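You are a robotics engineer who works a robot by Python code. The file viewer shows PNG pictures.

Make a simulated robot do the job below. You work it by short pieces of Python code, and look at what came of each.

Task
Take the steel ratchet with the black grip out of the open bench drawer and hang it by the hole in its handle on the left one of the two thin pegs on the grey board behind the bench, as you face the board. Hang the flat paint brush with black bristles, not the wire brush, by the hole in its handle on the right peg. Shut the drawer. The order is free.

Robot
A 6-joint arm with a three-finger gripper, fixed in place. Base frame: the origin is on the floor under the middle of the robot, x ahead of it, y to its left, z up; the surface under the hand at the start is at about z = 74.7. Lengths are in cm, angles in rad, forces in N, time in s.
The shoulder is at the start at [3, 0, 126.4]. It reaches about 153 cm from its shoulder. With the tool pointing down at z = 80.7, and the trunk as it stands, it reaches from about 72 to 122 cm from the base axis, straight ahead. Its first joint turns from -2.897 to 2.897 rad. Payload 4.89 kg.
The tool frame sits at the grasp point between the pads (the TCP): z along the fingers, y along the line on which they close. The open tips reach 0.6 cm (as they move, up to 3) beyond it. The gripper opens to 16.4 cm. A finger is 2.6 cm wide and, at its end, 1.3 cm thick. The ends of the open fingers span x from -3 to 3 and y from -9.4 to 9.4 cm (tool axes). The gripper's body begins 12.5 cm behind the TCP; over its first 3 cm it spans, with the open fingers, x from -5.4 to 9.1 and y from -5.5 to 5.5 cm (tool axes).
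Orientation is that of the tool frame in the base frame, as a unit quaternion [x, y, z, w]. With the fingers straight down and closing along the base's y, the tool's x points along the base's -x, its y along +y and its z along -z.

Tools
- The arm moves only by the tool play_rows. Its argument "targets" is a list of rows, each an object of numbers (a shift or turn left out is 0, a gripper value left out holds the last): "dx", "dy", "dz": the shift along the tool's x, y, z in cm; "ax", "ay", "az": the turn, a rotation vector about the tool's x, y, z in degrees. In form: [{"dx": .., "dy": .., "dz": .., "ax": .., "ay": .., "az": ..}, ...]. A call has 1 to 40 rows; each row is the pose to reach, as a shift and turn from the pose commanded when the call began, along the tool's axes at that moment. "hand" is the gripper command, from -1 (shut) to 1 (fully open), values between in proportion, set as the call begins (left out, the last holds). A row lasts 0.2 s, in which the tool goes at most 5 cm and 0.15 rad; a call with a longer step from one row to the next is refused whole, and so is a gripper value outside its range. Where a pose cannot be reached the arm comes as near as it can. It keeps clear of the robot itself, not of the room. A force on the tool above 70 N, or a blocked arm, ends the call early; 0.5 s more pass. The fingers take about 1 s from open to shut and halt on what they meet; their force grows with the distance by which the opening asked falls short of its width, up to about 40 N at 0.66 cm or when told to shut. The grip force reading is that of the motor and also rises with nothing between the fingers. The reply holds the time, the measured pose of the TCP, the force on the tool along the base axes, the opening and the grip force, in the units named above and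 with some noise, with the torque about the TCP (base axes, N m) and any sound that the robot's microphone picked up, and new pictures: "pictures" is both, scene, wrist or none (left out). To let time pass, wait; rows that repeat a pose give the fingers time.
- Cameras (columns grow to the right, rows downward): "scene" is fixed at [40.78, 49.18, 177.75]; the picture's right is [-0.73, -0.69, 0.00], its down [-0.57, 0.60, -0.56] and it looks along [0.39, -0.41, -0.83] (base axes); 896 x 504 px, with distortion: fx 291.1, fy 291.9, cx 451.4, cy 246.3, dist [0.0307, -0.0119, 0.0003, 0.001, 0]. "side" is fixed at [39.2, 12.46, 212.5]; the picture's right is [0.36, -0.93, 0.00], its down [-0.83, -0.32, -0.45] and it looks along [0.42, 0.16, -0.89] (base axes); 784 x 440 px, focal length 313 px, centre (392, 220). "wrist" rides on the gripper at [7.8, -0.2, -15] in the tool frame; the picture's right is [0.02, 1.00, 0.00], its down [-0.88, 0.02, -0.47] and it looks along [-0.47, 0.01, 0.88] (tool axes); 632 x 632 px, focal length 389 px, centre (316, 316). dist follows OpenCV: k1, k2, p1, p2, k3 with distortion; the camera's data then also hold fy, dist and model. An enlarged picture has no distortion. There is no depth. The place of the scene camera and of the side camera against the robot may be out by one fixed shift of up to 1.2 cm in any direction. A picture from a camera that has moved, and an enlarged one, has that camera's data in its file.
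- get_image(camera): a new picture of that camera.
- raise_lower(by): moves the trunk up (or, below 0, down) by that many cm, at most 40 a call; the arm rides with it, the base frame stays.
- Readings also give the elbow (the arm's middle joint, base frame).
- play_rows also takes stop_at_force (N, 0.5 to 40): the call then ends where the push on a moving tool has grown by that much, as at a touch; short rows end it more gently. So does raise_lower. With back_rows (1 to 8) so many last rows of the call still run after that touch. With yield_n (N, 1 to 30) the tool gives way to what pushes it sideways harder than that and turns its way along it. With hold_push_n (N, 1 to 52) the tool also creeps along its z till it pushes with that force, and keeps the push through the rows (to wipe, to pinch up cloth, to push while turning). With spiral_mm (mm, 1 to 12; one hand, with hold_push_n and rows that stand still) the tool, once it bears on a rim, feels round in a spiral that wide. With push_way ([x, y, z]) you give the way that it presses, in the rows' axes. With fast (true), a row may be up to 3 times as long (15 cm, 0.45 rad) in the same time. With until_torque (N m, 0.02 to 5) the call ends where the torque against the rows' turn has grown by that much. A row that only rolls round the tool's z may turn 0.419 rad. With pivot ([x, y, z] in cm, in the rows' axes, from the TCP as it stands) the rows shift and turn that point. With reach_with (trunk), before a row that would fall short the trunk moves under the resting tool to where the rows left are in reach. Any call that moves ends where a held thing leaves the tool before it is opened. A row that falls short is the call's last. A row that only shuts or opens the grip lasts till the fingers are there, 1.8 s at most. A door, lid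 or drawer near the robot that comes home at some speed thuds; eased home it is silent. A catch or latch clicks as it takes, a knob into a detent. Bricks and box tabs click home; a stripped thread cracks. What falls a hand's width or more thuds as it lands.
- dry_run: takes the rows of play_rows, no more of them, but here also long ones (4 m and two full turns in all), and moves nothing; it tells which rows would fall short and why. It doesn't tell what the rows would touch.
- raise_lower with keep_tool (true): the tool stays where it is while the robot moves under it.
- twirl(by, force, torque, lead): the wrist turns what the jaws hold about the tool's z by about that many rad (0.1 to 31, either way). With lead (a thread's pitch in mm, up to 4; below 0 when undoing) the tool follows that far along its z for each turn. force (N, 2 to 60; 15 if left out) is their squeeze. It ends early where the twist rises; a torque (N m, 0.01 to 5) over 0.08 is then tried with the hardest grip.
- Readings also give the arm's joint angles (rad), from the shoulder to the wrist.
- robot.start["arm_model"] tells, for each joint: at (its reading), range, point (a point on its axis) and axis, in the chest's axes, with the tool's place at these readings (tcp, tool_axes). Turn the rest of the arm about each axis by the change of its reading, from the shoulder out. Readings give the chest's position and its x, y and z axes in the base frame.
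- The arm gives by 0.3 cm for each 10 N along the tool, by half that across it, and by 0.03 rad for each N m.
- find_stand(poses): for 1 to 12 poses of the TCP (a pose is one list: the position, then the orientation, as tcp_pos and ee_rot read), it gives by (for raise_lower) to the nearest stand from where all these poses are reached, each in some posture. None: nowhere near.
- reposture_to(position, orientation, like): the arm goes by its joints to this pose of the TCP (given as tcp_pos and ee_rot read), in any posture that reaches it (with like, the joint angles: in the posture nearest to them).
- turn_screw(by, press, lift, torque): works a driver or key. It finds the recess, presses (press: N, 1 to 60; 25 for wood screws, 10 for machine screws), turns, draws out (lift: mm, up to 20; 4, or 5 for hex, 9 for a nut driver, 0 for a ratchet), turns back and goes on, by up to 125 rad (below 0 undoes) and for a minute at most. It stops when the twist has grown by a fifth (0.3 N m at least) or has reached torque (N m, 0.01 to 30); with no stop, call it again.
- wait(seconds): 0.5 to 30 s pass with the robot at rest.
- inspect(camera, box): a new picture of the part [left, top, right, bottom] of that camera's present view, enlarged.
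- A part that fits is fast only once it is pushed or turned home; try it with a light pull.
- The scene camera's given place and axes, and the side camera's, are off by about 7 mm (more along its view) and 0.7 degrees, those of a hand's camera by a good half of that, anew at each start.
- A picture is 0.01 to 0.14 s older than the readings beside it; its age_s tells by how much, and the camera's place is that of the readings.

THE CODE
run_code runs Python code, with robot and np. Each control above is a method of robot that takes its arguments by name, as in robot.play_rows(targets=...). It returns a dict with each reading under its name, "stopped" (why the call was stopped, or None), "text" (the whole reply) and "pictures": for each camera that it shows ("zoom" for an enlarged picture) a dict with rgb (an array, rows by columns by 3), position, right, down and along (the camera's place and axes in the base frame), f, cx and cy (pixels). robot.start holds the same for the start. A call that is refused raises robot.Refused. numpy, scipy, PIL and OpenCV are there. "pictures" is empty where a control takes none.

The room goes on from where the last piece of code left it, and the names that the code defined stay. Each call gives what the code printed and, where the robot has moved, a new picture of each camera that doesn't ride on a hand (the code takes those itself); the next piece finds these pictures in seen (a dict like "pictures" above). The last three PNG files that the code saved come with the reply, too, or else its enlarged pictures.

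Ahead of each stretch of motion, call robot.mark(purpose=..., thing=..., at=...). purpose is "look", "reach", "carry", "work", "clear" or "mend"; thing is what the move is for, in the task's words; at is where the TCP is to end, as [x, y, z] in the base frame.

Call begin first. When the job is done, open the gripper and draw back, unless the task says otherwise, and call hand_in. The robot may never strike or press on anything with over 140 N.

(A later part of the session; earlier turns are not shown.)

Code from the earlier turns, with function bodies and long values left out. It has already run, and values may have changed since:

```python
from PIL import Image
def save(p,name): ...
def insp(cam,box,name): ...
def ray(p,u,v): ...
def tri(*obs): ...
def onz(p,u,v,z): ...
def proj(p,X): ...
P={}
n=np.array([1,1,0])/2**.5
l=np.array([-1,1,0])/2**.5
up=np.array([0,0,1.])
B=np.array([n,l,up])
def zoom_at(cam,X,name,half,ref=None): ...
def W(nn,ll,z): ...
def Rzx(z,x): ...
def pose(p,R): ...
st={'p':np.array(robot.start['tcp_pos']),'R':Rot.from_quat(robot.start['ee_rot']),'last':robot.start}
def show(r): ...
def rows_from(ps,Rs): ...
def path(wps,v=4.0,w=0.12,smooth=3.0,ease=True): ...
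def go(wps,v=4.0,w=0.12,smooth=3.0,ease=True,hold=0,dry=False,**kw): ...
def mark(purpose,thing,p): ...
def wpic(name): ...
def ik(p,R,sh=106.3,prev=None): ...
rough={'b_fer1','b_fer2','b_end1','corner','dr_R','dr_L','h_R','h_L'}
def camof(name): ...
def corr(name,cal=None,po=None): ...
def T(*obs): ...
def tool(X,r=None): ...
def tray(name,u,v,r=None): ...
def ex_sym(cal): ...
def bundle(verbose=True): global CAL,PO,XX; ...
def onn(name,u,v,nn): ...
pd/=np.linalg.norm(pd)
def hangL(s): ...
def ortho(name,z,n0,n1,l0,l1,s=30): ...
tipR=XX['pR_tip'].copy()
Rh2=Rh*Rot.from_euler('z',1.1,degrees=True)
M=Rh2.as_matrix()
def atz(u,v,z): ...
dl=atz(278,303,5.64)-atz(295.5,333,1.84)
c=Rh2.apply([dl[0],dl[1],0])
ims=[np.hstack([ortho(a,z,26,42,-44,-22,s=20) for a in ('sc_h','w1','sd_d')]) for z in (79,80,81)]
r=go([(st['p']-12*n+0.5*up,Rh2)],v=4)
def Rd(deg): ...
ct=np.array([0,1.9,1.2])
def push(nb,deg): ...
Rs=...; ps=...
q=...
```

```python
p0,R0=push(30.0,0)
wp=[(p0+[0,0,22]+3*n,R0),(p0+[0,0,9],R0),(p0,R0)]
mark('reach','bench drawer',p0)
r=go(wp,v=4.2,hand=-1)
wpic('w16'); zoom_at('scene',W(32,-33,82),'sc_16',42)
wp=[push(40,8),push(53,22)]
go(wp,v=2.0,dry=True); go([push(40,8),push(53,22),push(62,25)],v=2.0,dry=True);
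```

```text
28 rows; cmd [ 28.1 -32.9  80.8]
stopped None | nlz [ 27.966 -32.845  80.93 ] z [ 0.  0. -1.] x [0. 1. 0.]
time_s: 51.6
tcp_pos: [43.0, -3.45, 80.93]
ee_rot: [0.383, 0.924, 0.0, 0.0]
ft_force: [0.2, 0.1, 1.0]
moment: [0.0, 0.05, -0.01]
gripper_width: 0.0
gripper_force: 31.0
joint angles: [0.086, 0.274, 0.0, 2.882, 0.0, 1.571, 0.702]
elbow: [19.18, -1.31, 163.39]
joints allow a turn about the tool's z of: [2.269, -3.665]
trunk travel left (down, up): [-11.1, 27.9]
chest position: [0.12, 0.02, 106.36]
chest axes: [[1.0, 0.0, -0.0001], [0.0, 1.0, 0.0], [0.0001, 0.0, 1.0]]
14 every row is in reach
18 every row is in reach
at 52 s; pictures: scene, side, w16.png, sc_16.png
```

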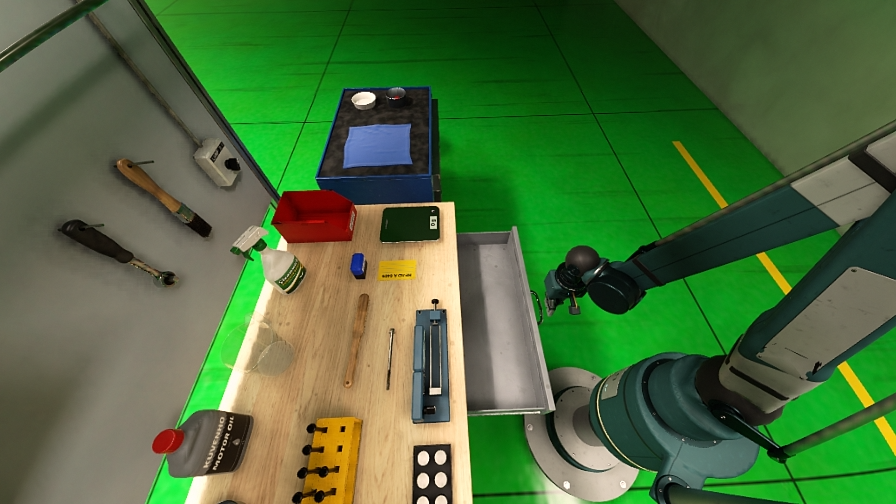

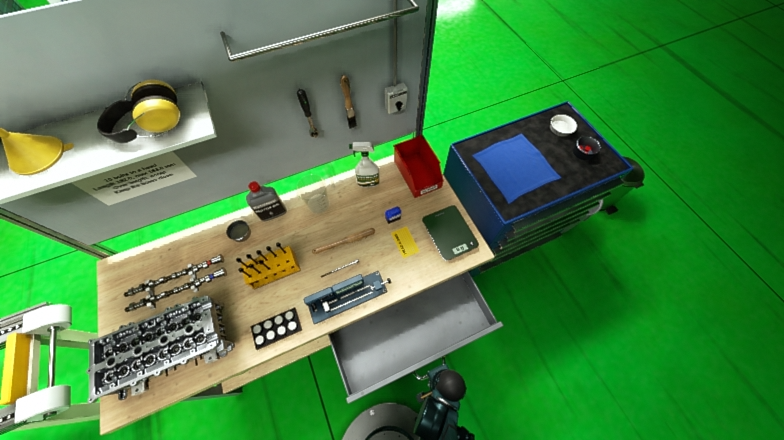

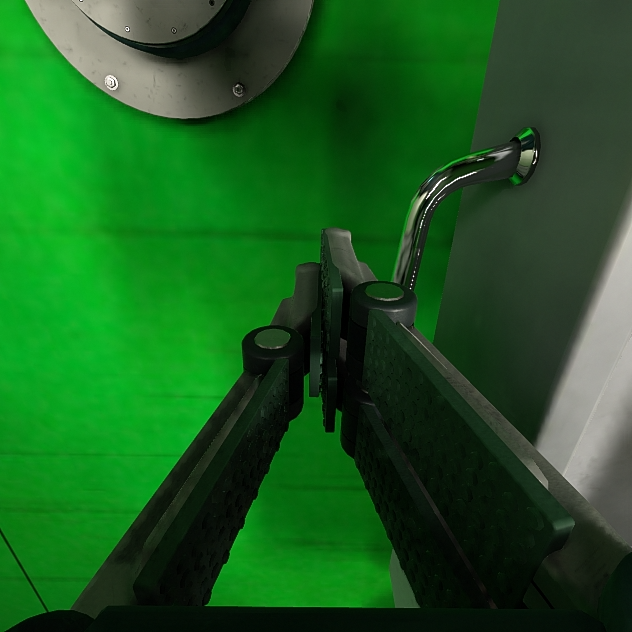

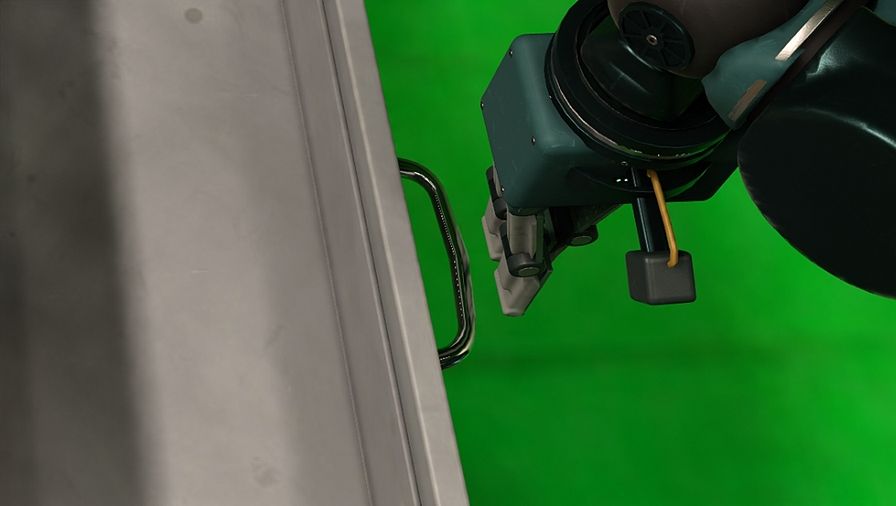

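```python
mark('work','bench drawer',push(58,24)[0])
r=go([push(40,8),push(53,22)],v=1.6,w=0.06)
wpic('w17');
```

```text
17 rows; cmd [ 50.789 -32.9    80.001]
stopped None | nlz [ 50.777 -32.845  80.06 ] z [ 0.372 -0.003 -0.928] x [-0.001  1.    -0.004]
time_s: 55.5
tcp_pos: [59.13, 12.68, 80.06]
ee_rot: [0.375, 0.907, 0.174, 0.074]
ft_force: [-2.3, -4.0, -0.6]
moment: [-0.05, 0.02, -0.07]
gripper_width: 0.0
gripper_force: 31.2
joint angles: [-0.101, 0.421, 0.0, 2.878, 0.246, 1.274, 0.848]
elbow: [27.12, 2.55, 160.31]
joints allow a turn about the tool's z of: [2.094, -3.84]
trunk travel left (down, up): [-11.1, 27.9]
chest position: [0.11, 0.01, 106.36]
chest axes: [[1.0, 0.0, 0.0], [0.0, 1.0, 0.0001], [0.0, -0.0001, 1.0]]
at 56 s; pictures: scene, side, w17.png
```

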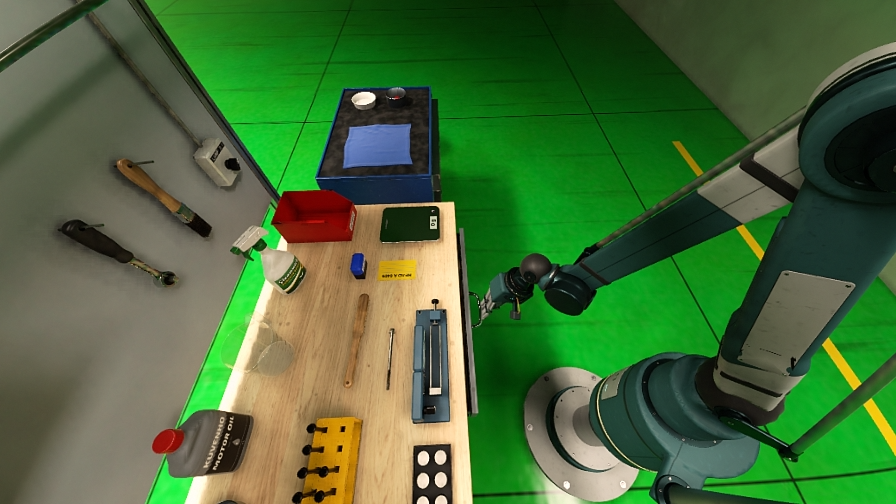

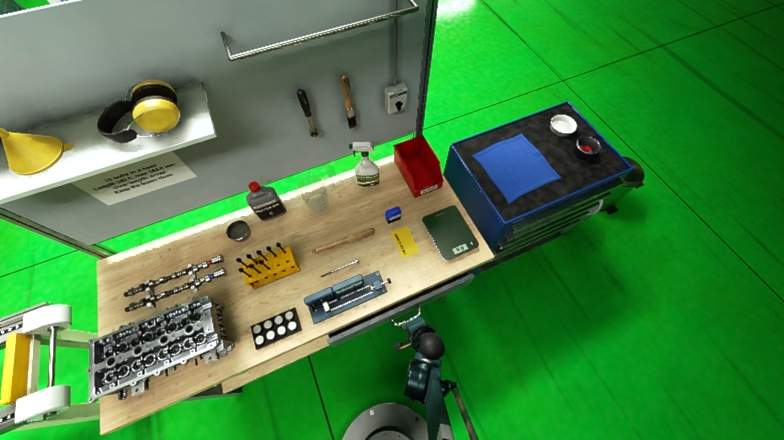

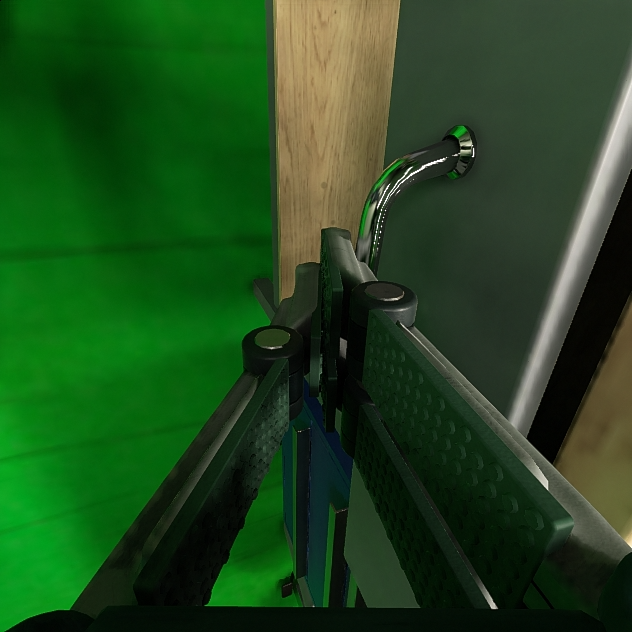

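```python
r=go([push(60.5,22)],v=0.4,stop_at_force=10)
wpic('w18'); zoom_at('side',W(60,-33,82),'sd_18',60);
```

```text
21 rows; cmd [ 58.289 -32.9    80.001]
stopped None | nlz [ 58.28  -32.979  79.98 ] z [ 0.371 -0.003 -0.929] x [-0.001  1.    -0.004]
time_s: 60.2
tcp_pos: [64.53, 17.89, 79.98]
ee_rot: [0.375, 0.908, 0.174, 0.074]
ft_force: [-0.4, -0.4, -0.2]
moment: [-0.02, -0.03, -0.02]
gripper_width: 0.0
gripper_force: 31.4
joint angles: [-0.187, 0.469, 0.0, 2.81, 0.222, 1.257, 0.934]
elbow: [29.12, 5.15, 159.21]
joints allow a turn about the tool's z of: [1.92, -3.84]
trunk travel left (down, up): [-11.1, 27.9]
chest position: [0.11, 0.02, 106.36]
chest axes: [[1.0, 0.0, 0.0], [0.0, 1.0, 0.0], [0.0, 0.0, 1.0]]
at 60 s; pictures: scene, side, w18.png, sd_18.png
```

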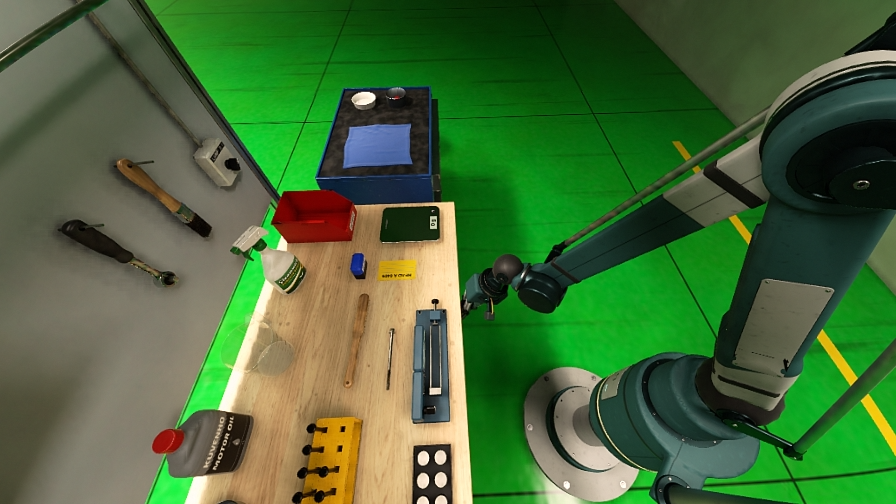

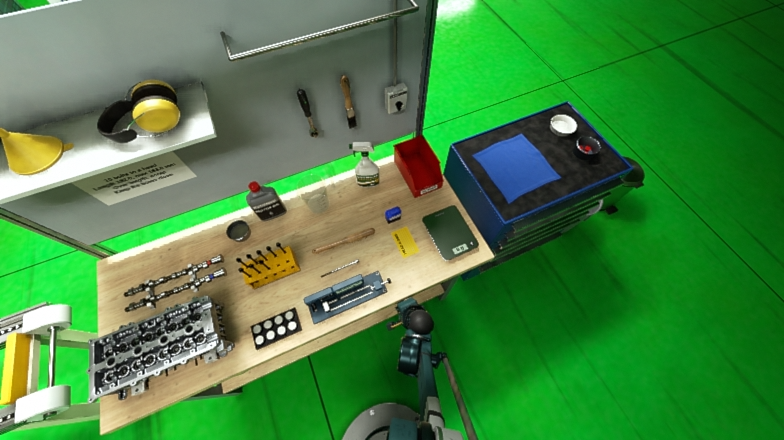

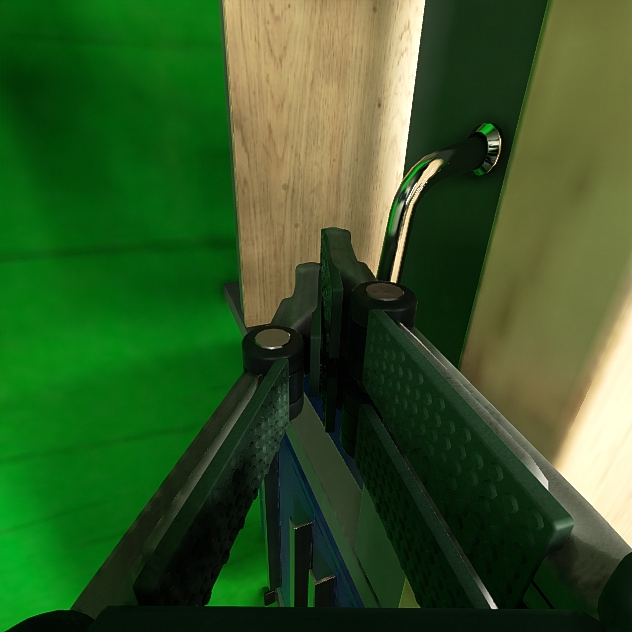

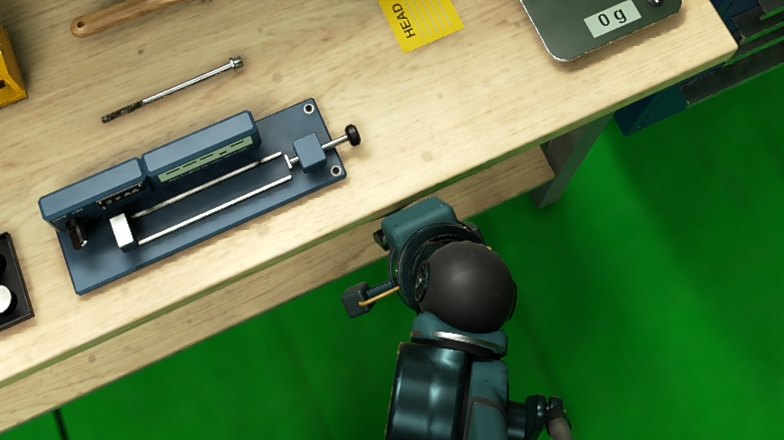

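```python
for nm,u,v in (('w16',527,156),('w17',461,152),('w18',487,149)):
    print(nm,B@onz(corr(nm),u,v,79.6))
print('bench lower edge',B@onn('w18',505,165,60.27),B@onn('w18',470,325,60.27),'upper',B@onn('w18',600,345,60.27))
print(B@T(('w16',527,156),('sd_d',379,360),('w_d',266,112))[0])
for deg in (30,33,36):
    p,R=push(62.6,deg); print(deg,ik(p,R)[0],[B@(p+R.apply(a)) for a in ([0,2.9,-4.3],[0,3.2,-6],[0,4.0,-10])])
    go([push(61.0,deg),(p,R)],v=0.4,w=0.05,dry=True)
insp('wrist',[330,60,570,300],'w18_z');
```

```text
w16 [ 35.873 -26.467  79.6  ]
w17 [ 56.967 -26.48   79.6  ]
w18 [ 65.779 -26.545  79.6  ]
bench lower edge [ 60.27  -26.264  85.94 ] [ 60.27  -30.65   86.084] upper [ 60.27  -29.285  89.489]
[ 35.236 -26.463  80.846]
30 [-0.168  0.505  2.873  0.322  1.151  0.884] [array([ 60.716, -32.9  ,  84.863]), array([ 60.126, -32.9  ,  86.485]), array([ 58.819, -32.9  ,  90.349])]
8 every row is in reach
33 [-0.154  0.521  2.909  0.366  1.116  0.853] [array([ 60.443, -32.9  ,  84.757]), array([ 59.769, -32.9  ,  86.346]), array([ 58.261, -32.9  ,  90.137])]
8 every row is in reach
36 [-0.139  0.54   2.946  0.413  1.082  0.82 ] [array([ 60.176, -32.9  ,  84.637]), array([ 59.42 , -32.9  ,  86.189]), array([ 57.716, -32.9  ,  89.895])]
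8 would fall short: row 7, 8 (row 7: joint 3 at its end (1 is at the shoulder); short by 0.3 cm and 0.035 rad; the last pose is in reach with the trunk moved by -5.0 cm; with reach_with the robot looks for a place from which the rows are in reach)
w18_z {'position': array([54.99, 19.31, 93.58]), 'right': array([0.638, 0.673, 0.373]), 'down': array([ 0.511, -0.733,  0.449]), 'along': array([ 0.576, -0.096, -0.812]), 'f': 1023.5, 'cx': -36.9, 'cy': 674.1, 'age_s': 0.024} (632, 632, 3)
at 60 s; pictures: scene, side, w18_z.png
```

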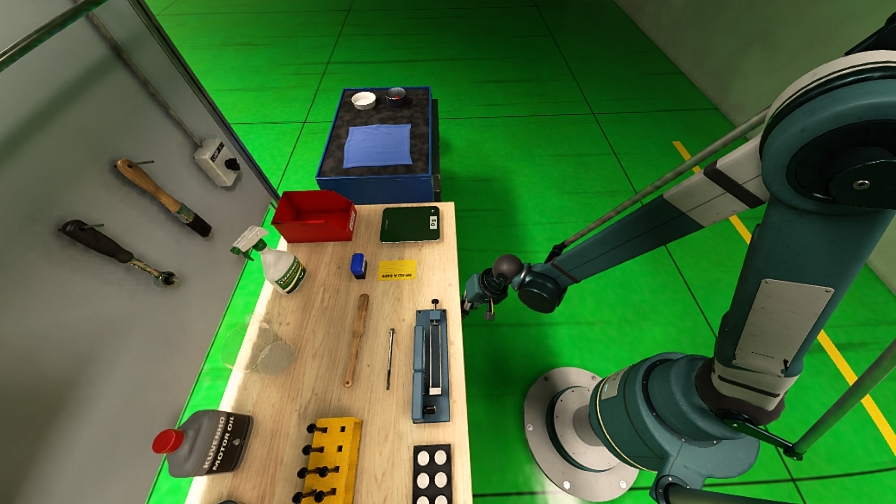

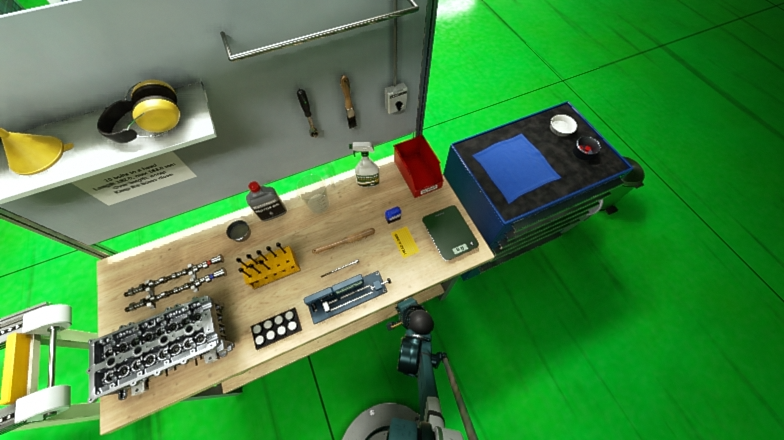

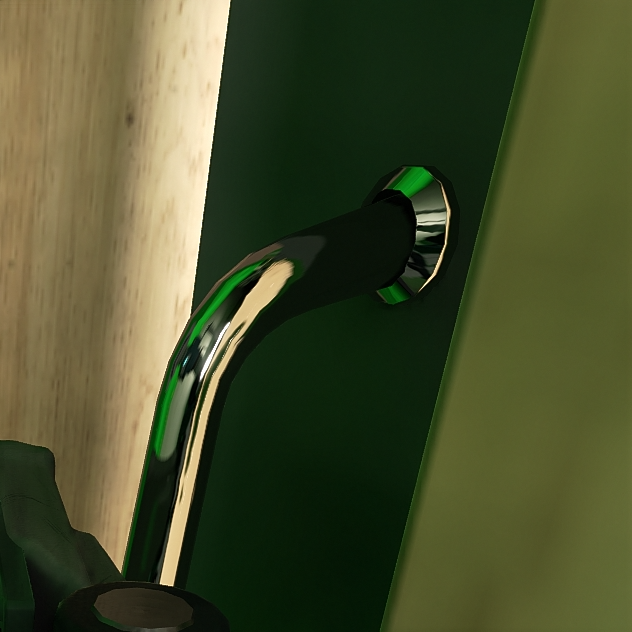

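```python
mark('work','bench drawer',push(62,32)[0])
r=go([push(61.2,32),push(62.6,32)],v=0.3,w=0.05,smooth=0.2,stop_at_force=9)
wpic('w19');insp('wrist',[330,60,570,300],'w19_z');
print(proj(corr('w19_z'),onz(corr('w18_z'),415,235,79.6)))
```

```text
10 rows; cmd [ 59.666 -32.88   79.65 ]
stopped stopped in row 9: the force on the tool changed by as much as was asked; the commanded pose now lies on the row's line, as far along as the tool got | nlz [ 59.666 -32.88   79.65 ] z [ 0.529  0.    -0.849] x [0. 1. 0.]
time_s: 62.8
tcp_pos: [65.44, 18.94, 79.65]
ee_rot: [0.368, 0.888, 0.254, 0.105]
ft_force: [-2.0, -0.7, 0.5]
moment: [0.03, -0.03, 0.0]
gripper_width: 0.0
gripper_force: 30.9
joint angles: [-0.15, 0.511, 0.0, 2.904, 0.356, 1.131, 0.855]
elbow: [31.72, 4.28, 158.18]
joints allow a turn about the tool's z of: [2.094, -3.84]
trunk travel left (down, up): [-11.1, 27.9]
chest position: [0.1, 0.01, 106.36]
chest axes: [[1.0, 0.0, 0.0001], [0.0, 1.0, 0.0001], [-0.0001, -0.0001, 1.0]]
stopped in row 9: the force on the tool changed by as much as was asked; the commanded pose now lies on the row's line, as far along as the tool got
w19_z {'position': array([54.14, 18.75, 92.2 ]), 'right': array([0.585, 0.615, 0.528]), 'down': array([ 0.457, -0.788,  0.412]), 'along': array([ 0.67 ,  0.001, -0.742]), 'f': 1023.5, 'cx': -36.9, 'cy': 674.1, 'age_s': 0.033} (632, 632, 3)
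[305.646 244.875]
at 63 s; pictures: scene, side, w19.png, w19_z.png
```

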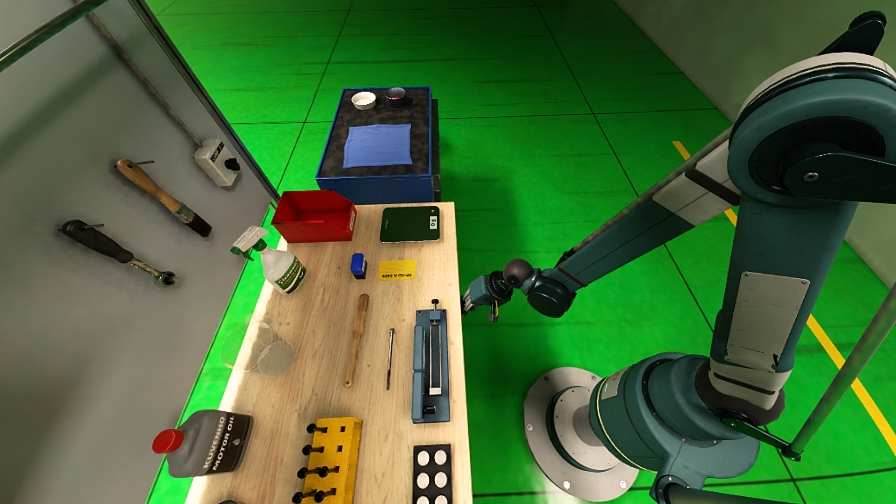

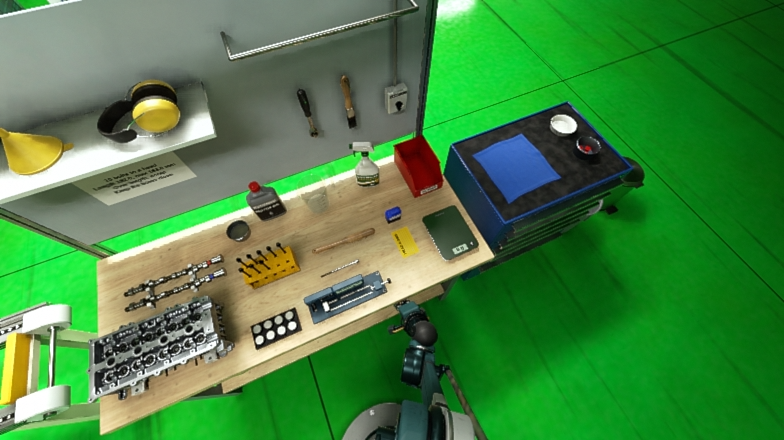

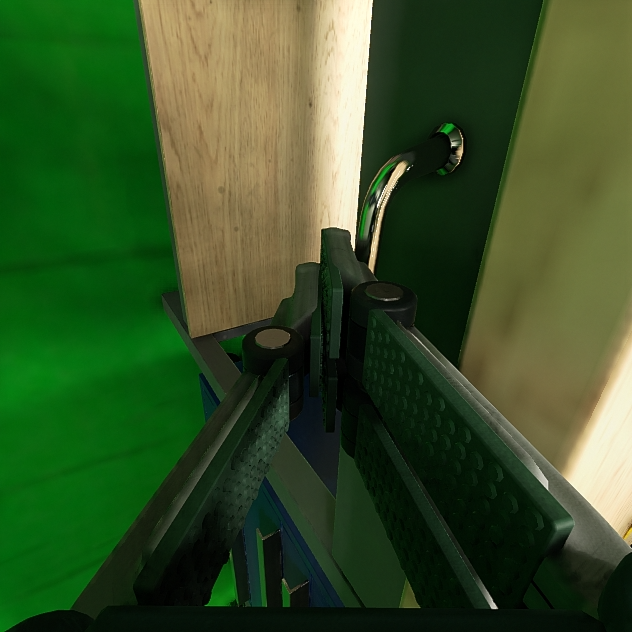

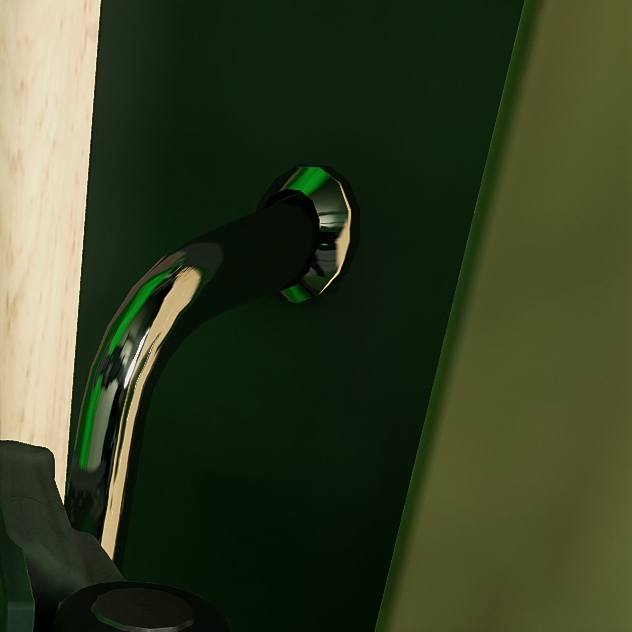

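```python
pe=W(42,-33,104)
mark('clear','bench drawer',pe)
r=go([(W(47,-33,85),Rd(14))],v=4)
r=go([(pe,Rd(5))],v=4,hand=1)
wpic('w20'); insp('scene',[30,130,260,300],'sc_end'); insp('side',[270,60,430,150],'sd_end');
```

```text
6 rows; cmd [ 47. -33.  85.]
stopped None | nlz [ 46.818 -33.071  84.75 ] z [ 0.244 -0.004 -0.97 ] x [-0.001  1.    -0.004]
time_s: 64.5
tcp_pos: [56.49, 9.72, 84.75]
ee_rot: [0.379, 0.917, 0.113, 0.049]
ft_force: [-0.9, 0.2, 0.1]
moment: [-0.03, 0.04, -0.04]
gripper_width: 0.0
gripper_force: 31.1
joint angles: [-0.096, 0.272, 0.0, 2.717, 0.157, 1.379, 0.864]
elbow: [18.63, 1.66, 163.56]
joints allow a turn about the tool's z of: [2.094, -3.84]
trunk travel left (down, up): [-11.1, 27.9]
chest position: [0.11, 0.03, 106.36]
chest axes: [[1.0, 0.0, 0.0], [0.0, 1.0, -0.0001], [0.0, 0.0001, 1.0]]
7 rows; cmd [ 42. -33. 104.]
stopped None | nlz [ 42.094 -33.001 104.07 ] z [ 0.089 -0.002 -0.996] x [ 0.001  1.    -0.002]
time_s: 66.3
tcp_pos: [53.1, 6.43, 104.07]
ee_rot: [0.383, 0.923, 0.041, 0.018]
ft_force: [0.5, -0.2, -0.4]
moment: [0.0, 0.02, -0.01]
gripper_width: 16.36
gripper_force: 0.1
joint angles: [-0.094, -0.106, 0.0, 2.187, 0.056, 1.499, 0.878]
elbow: [-3.26, -0.49, 165.39]
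joints allow a turn about the tool's z of: [2.094, -3.84]
trunk travel left (down, up): [-11.1, 27.9]
chest position: [0.12, 0.02, 106.36]
chest axes: [[1.0, 0.0, -0.0001], [0.0, 1.0, 0.0], [0.0001, 0.0, 1.0]]
sc_end {'position': array([ 40.78,  49.18, 177.75]), 'right': array([-0.726, -0.688,  0.   ]), 'down': array([-0.569,  0.6  , -0.562]), 'along': array([ 0.387, -0.408, -0.827]), 'f': 873.7, 'cx': 1361.5, 'cy': 346.5, 'age_s': 0.043} (506, 896, 3)
sd_end {'position': array([ 39.2 ,  12.46, 212.5 ]), 'right': array([ 0.363, -0.932,  0.   ]), 'down': array([-0.831, -0.323, -0.452]), 'along': array([ 0.421,  0.164, -0.892]), 'f': 1530.9, 'cx': 597.3, 'cy': 782.2, 'age_s': 0.035} (440, 784, 3)
at 66 s; pictures: scene, side, w20.png, sc_end.png, sd_end.png
```

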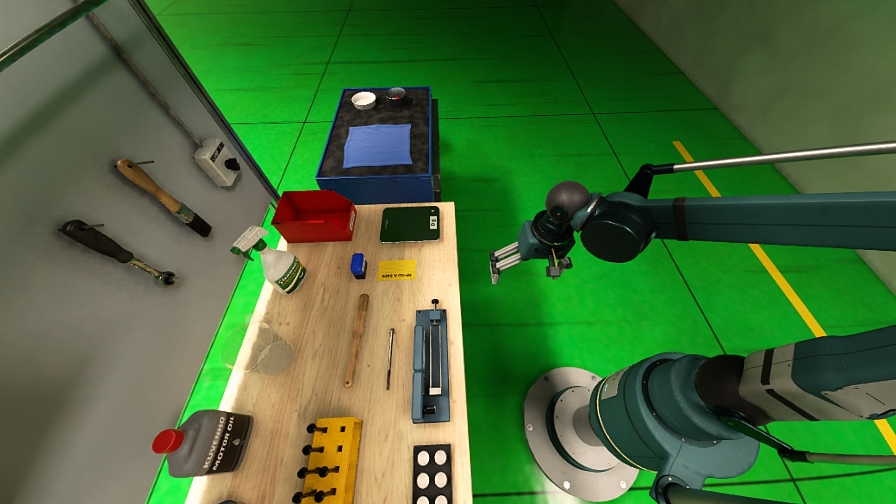

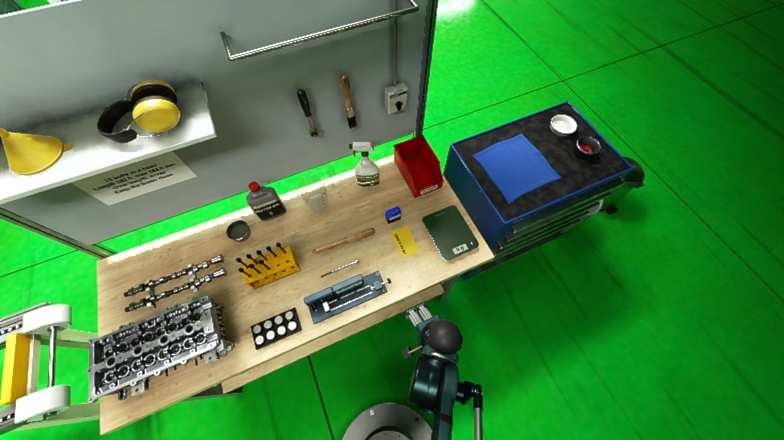

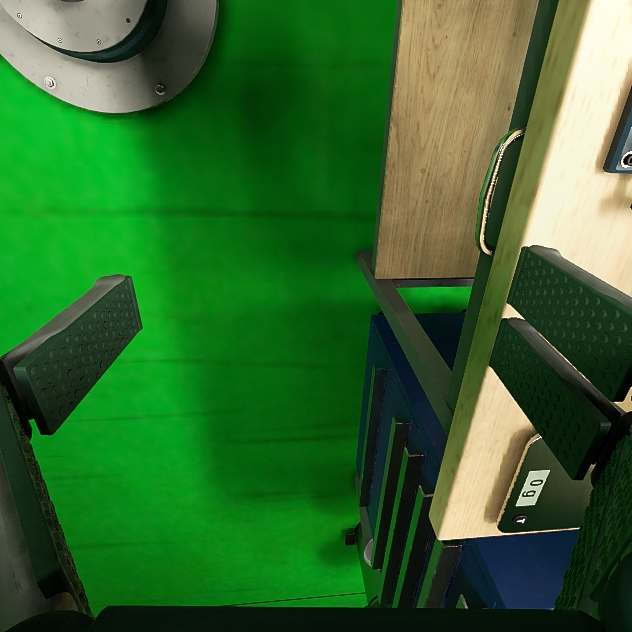

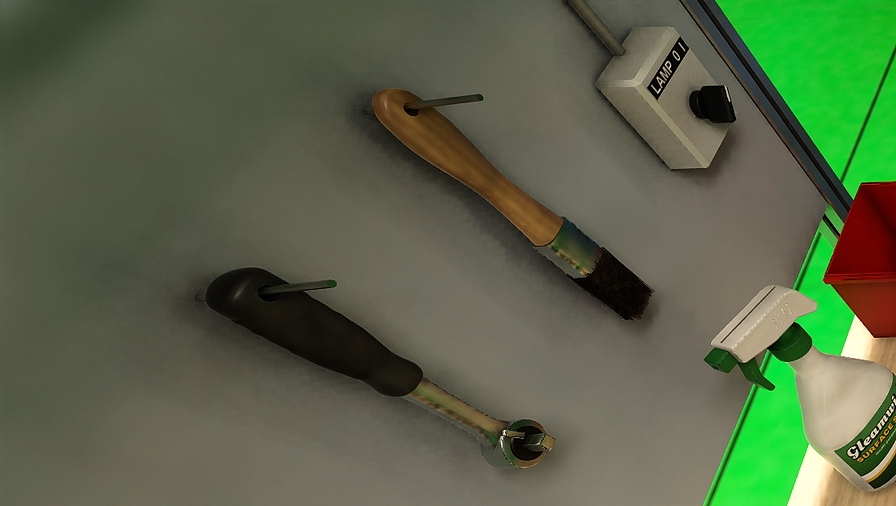

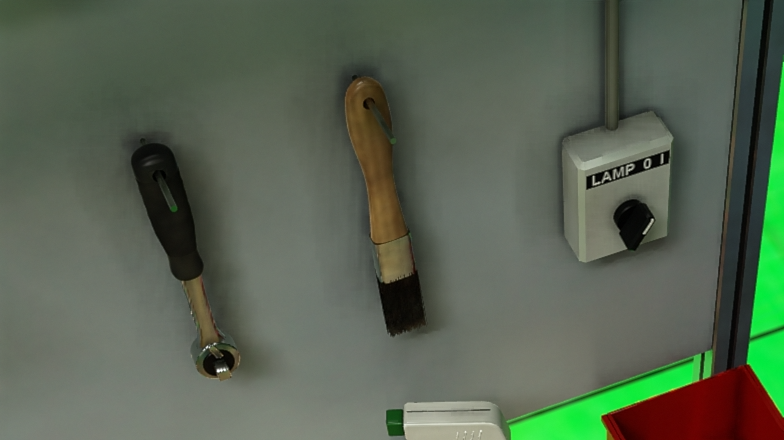

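Request:
hand_in()

```text
Handed in.
```

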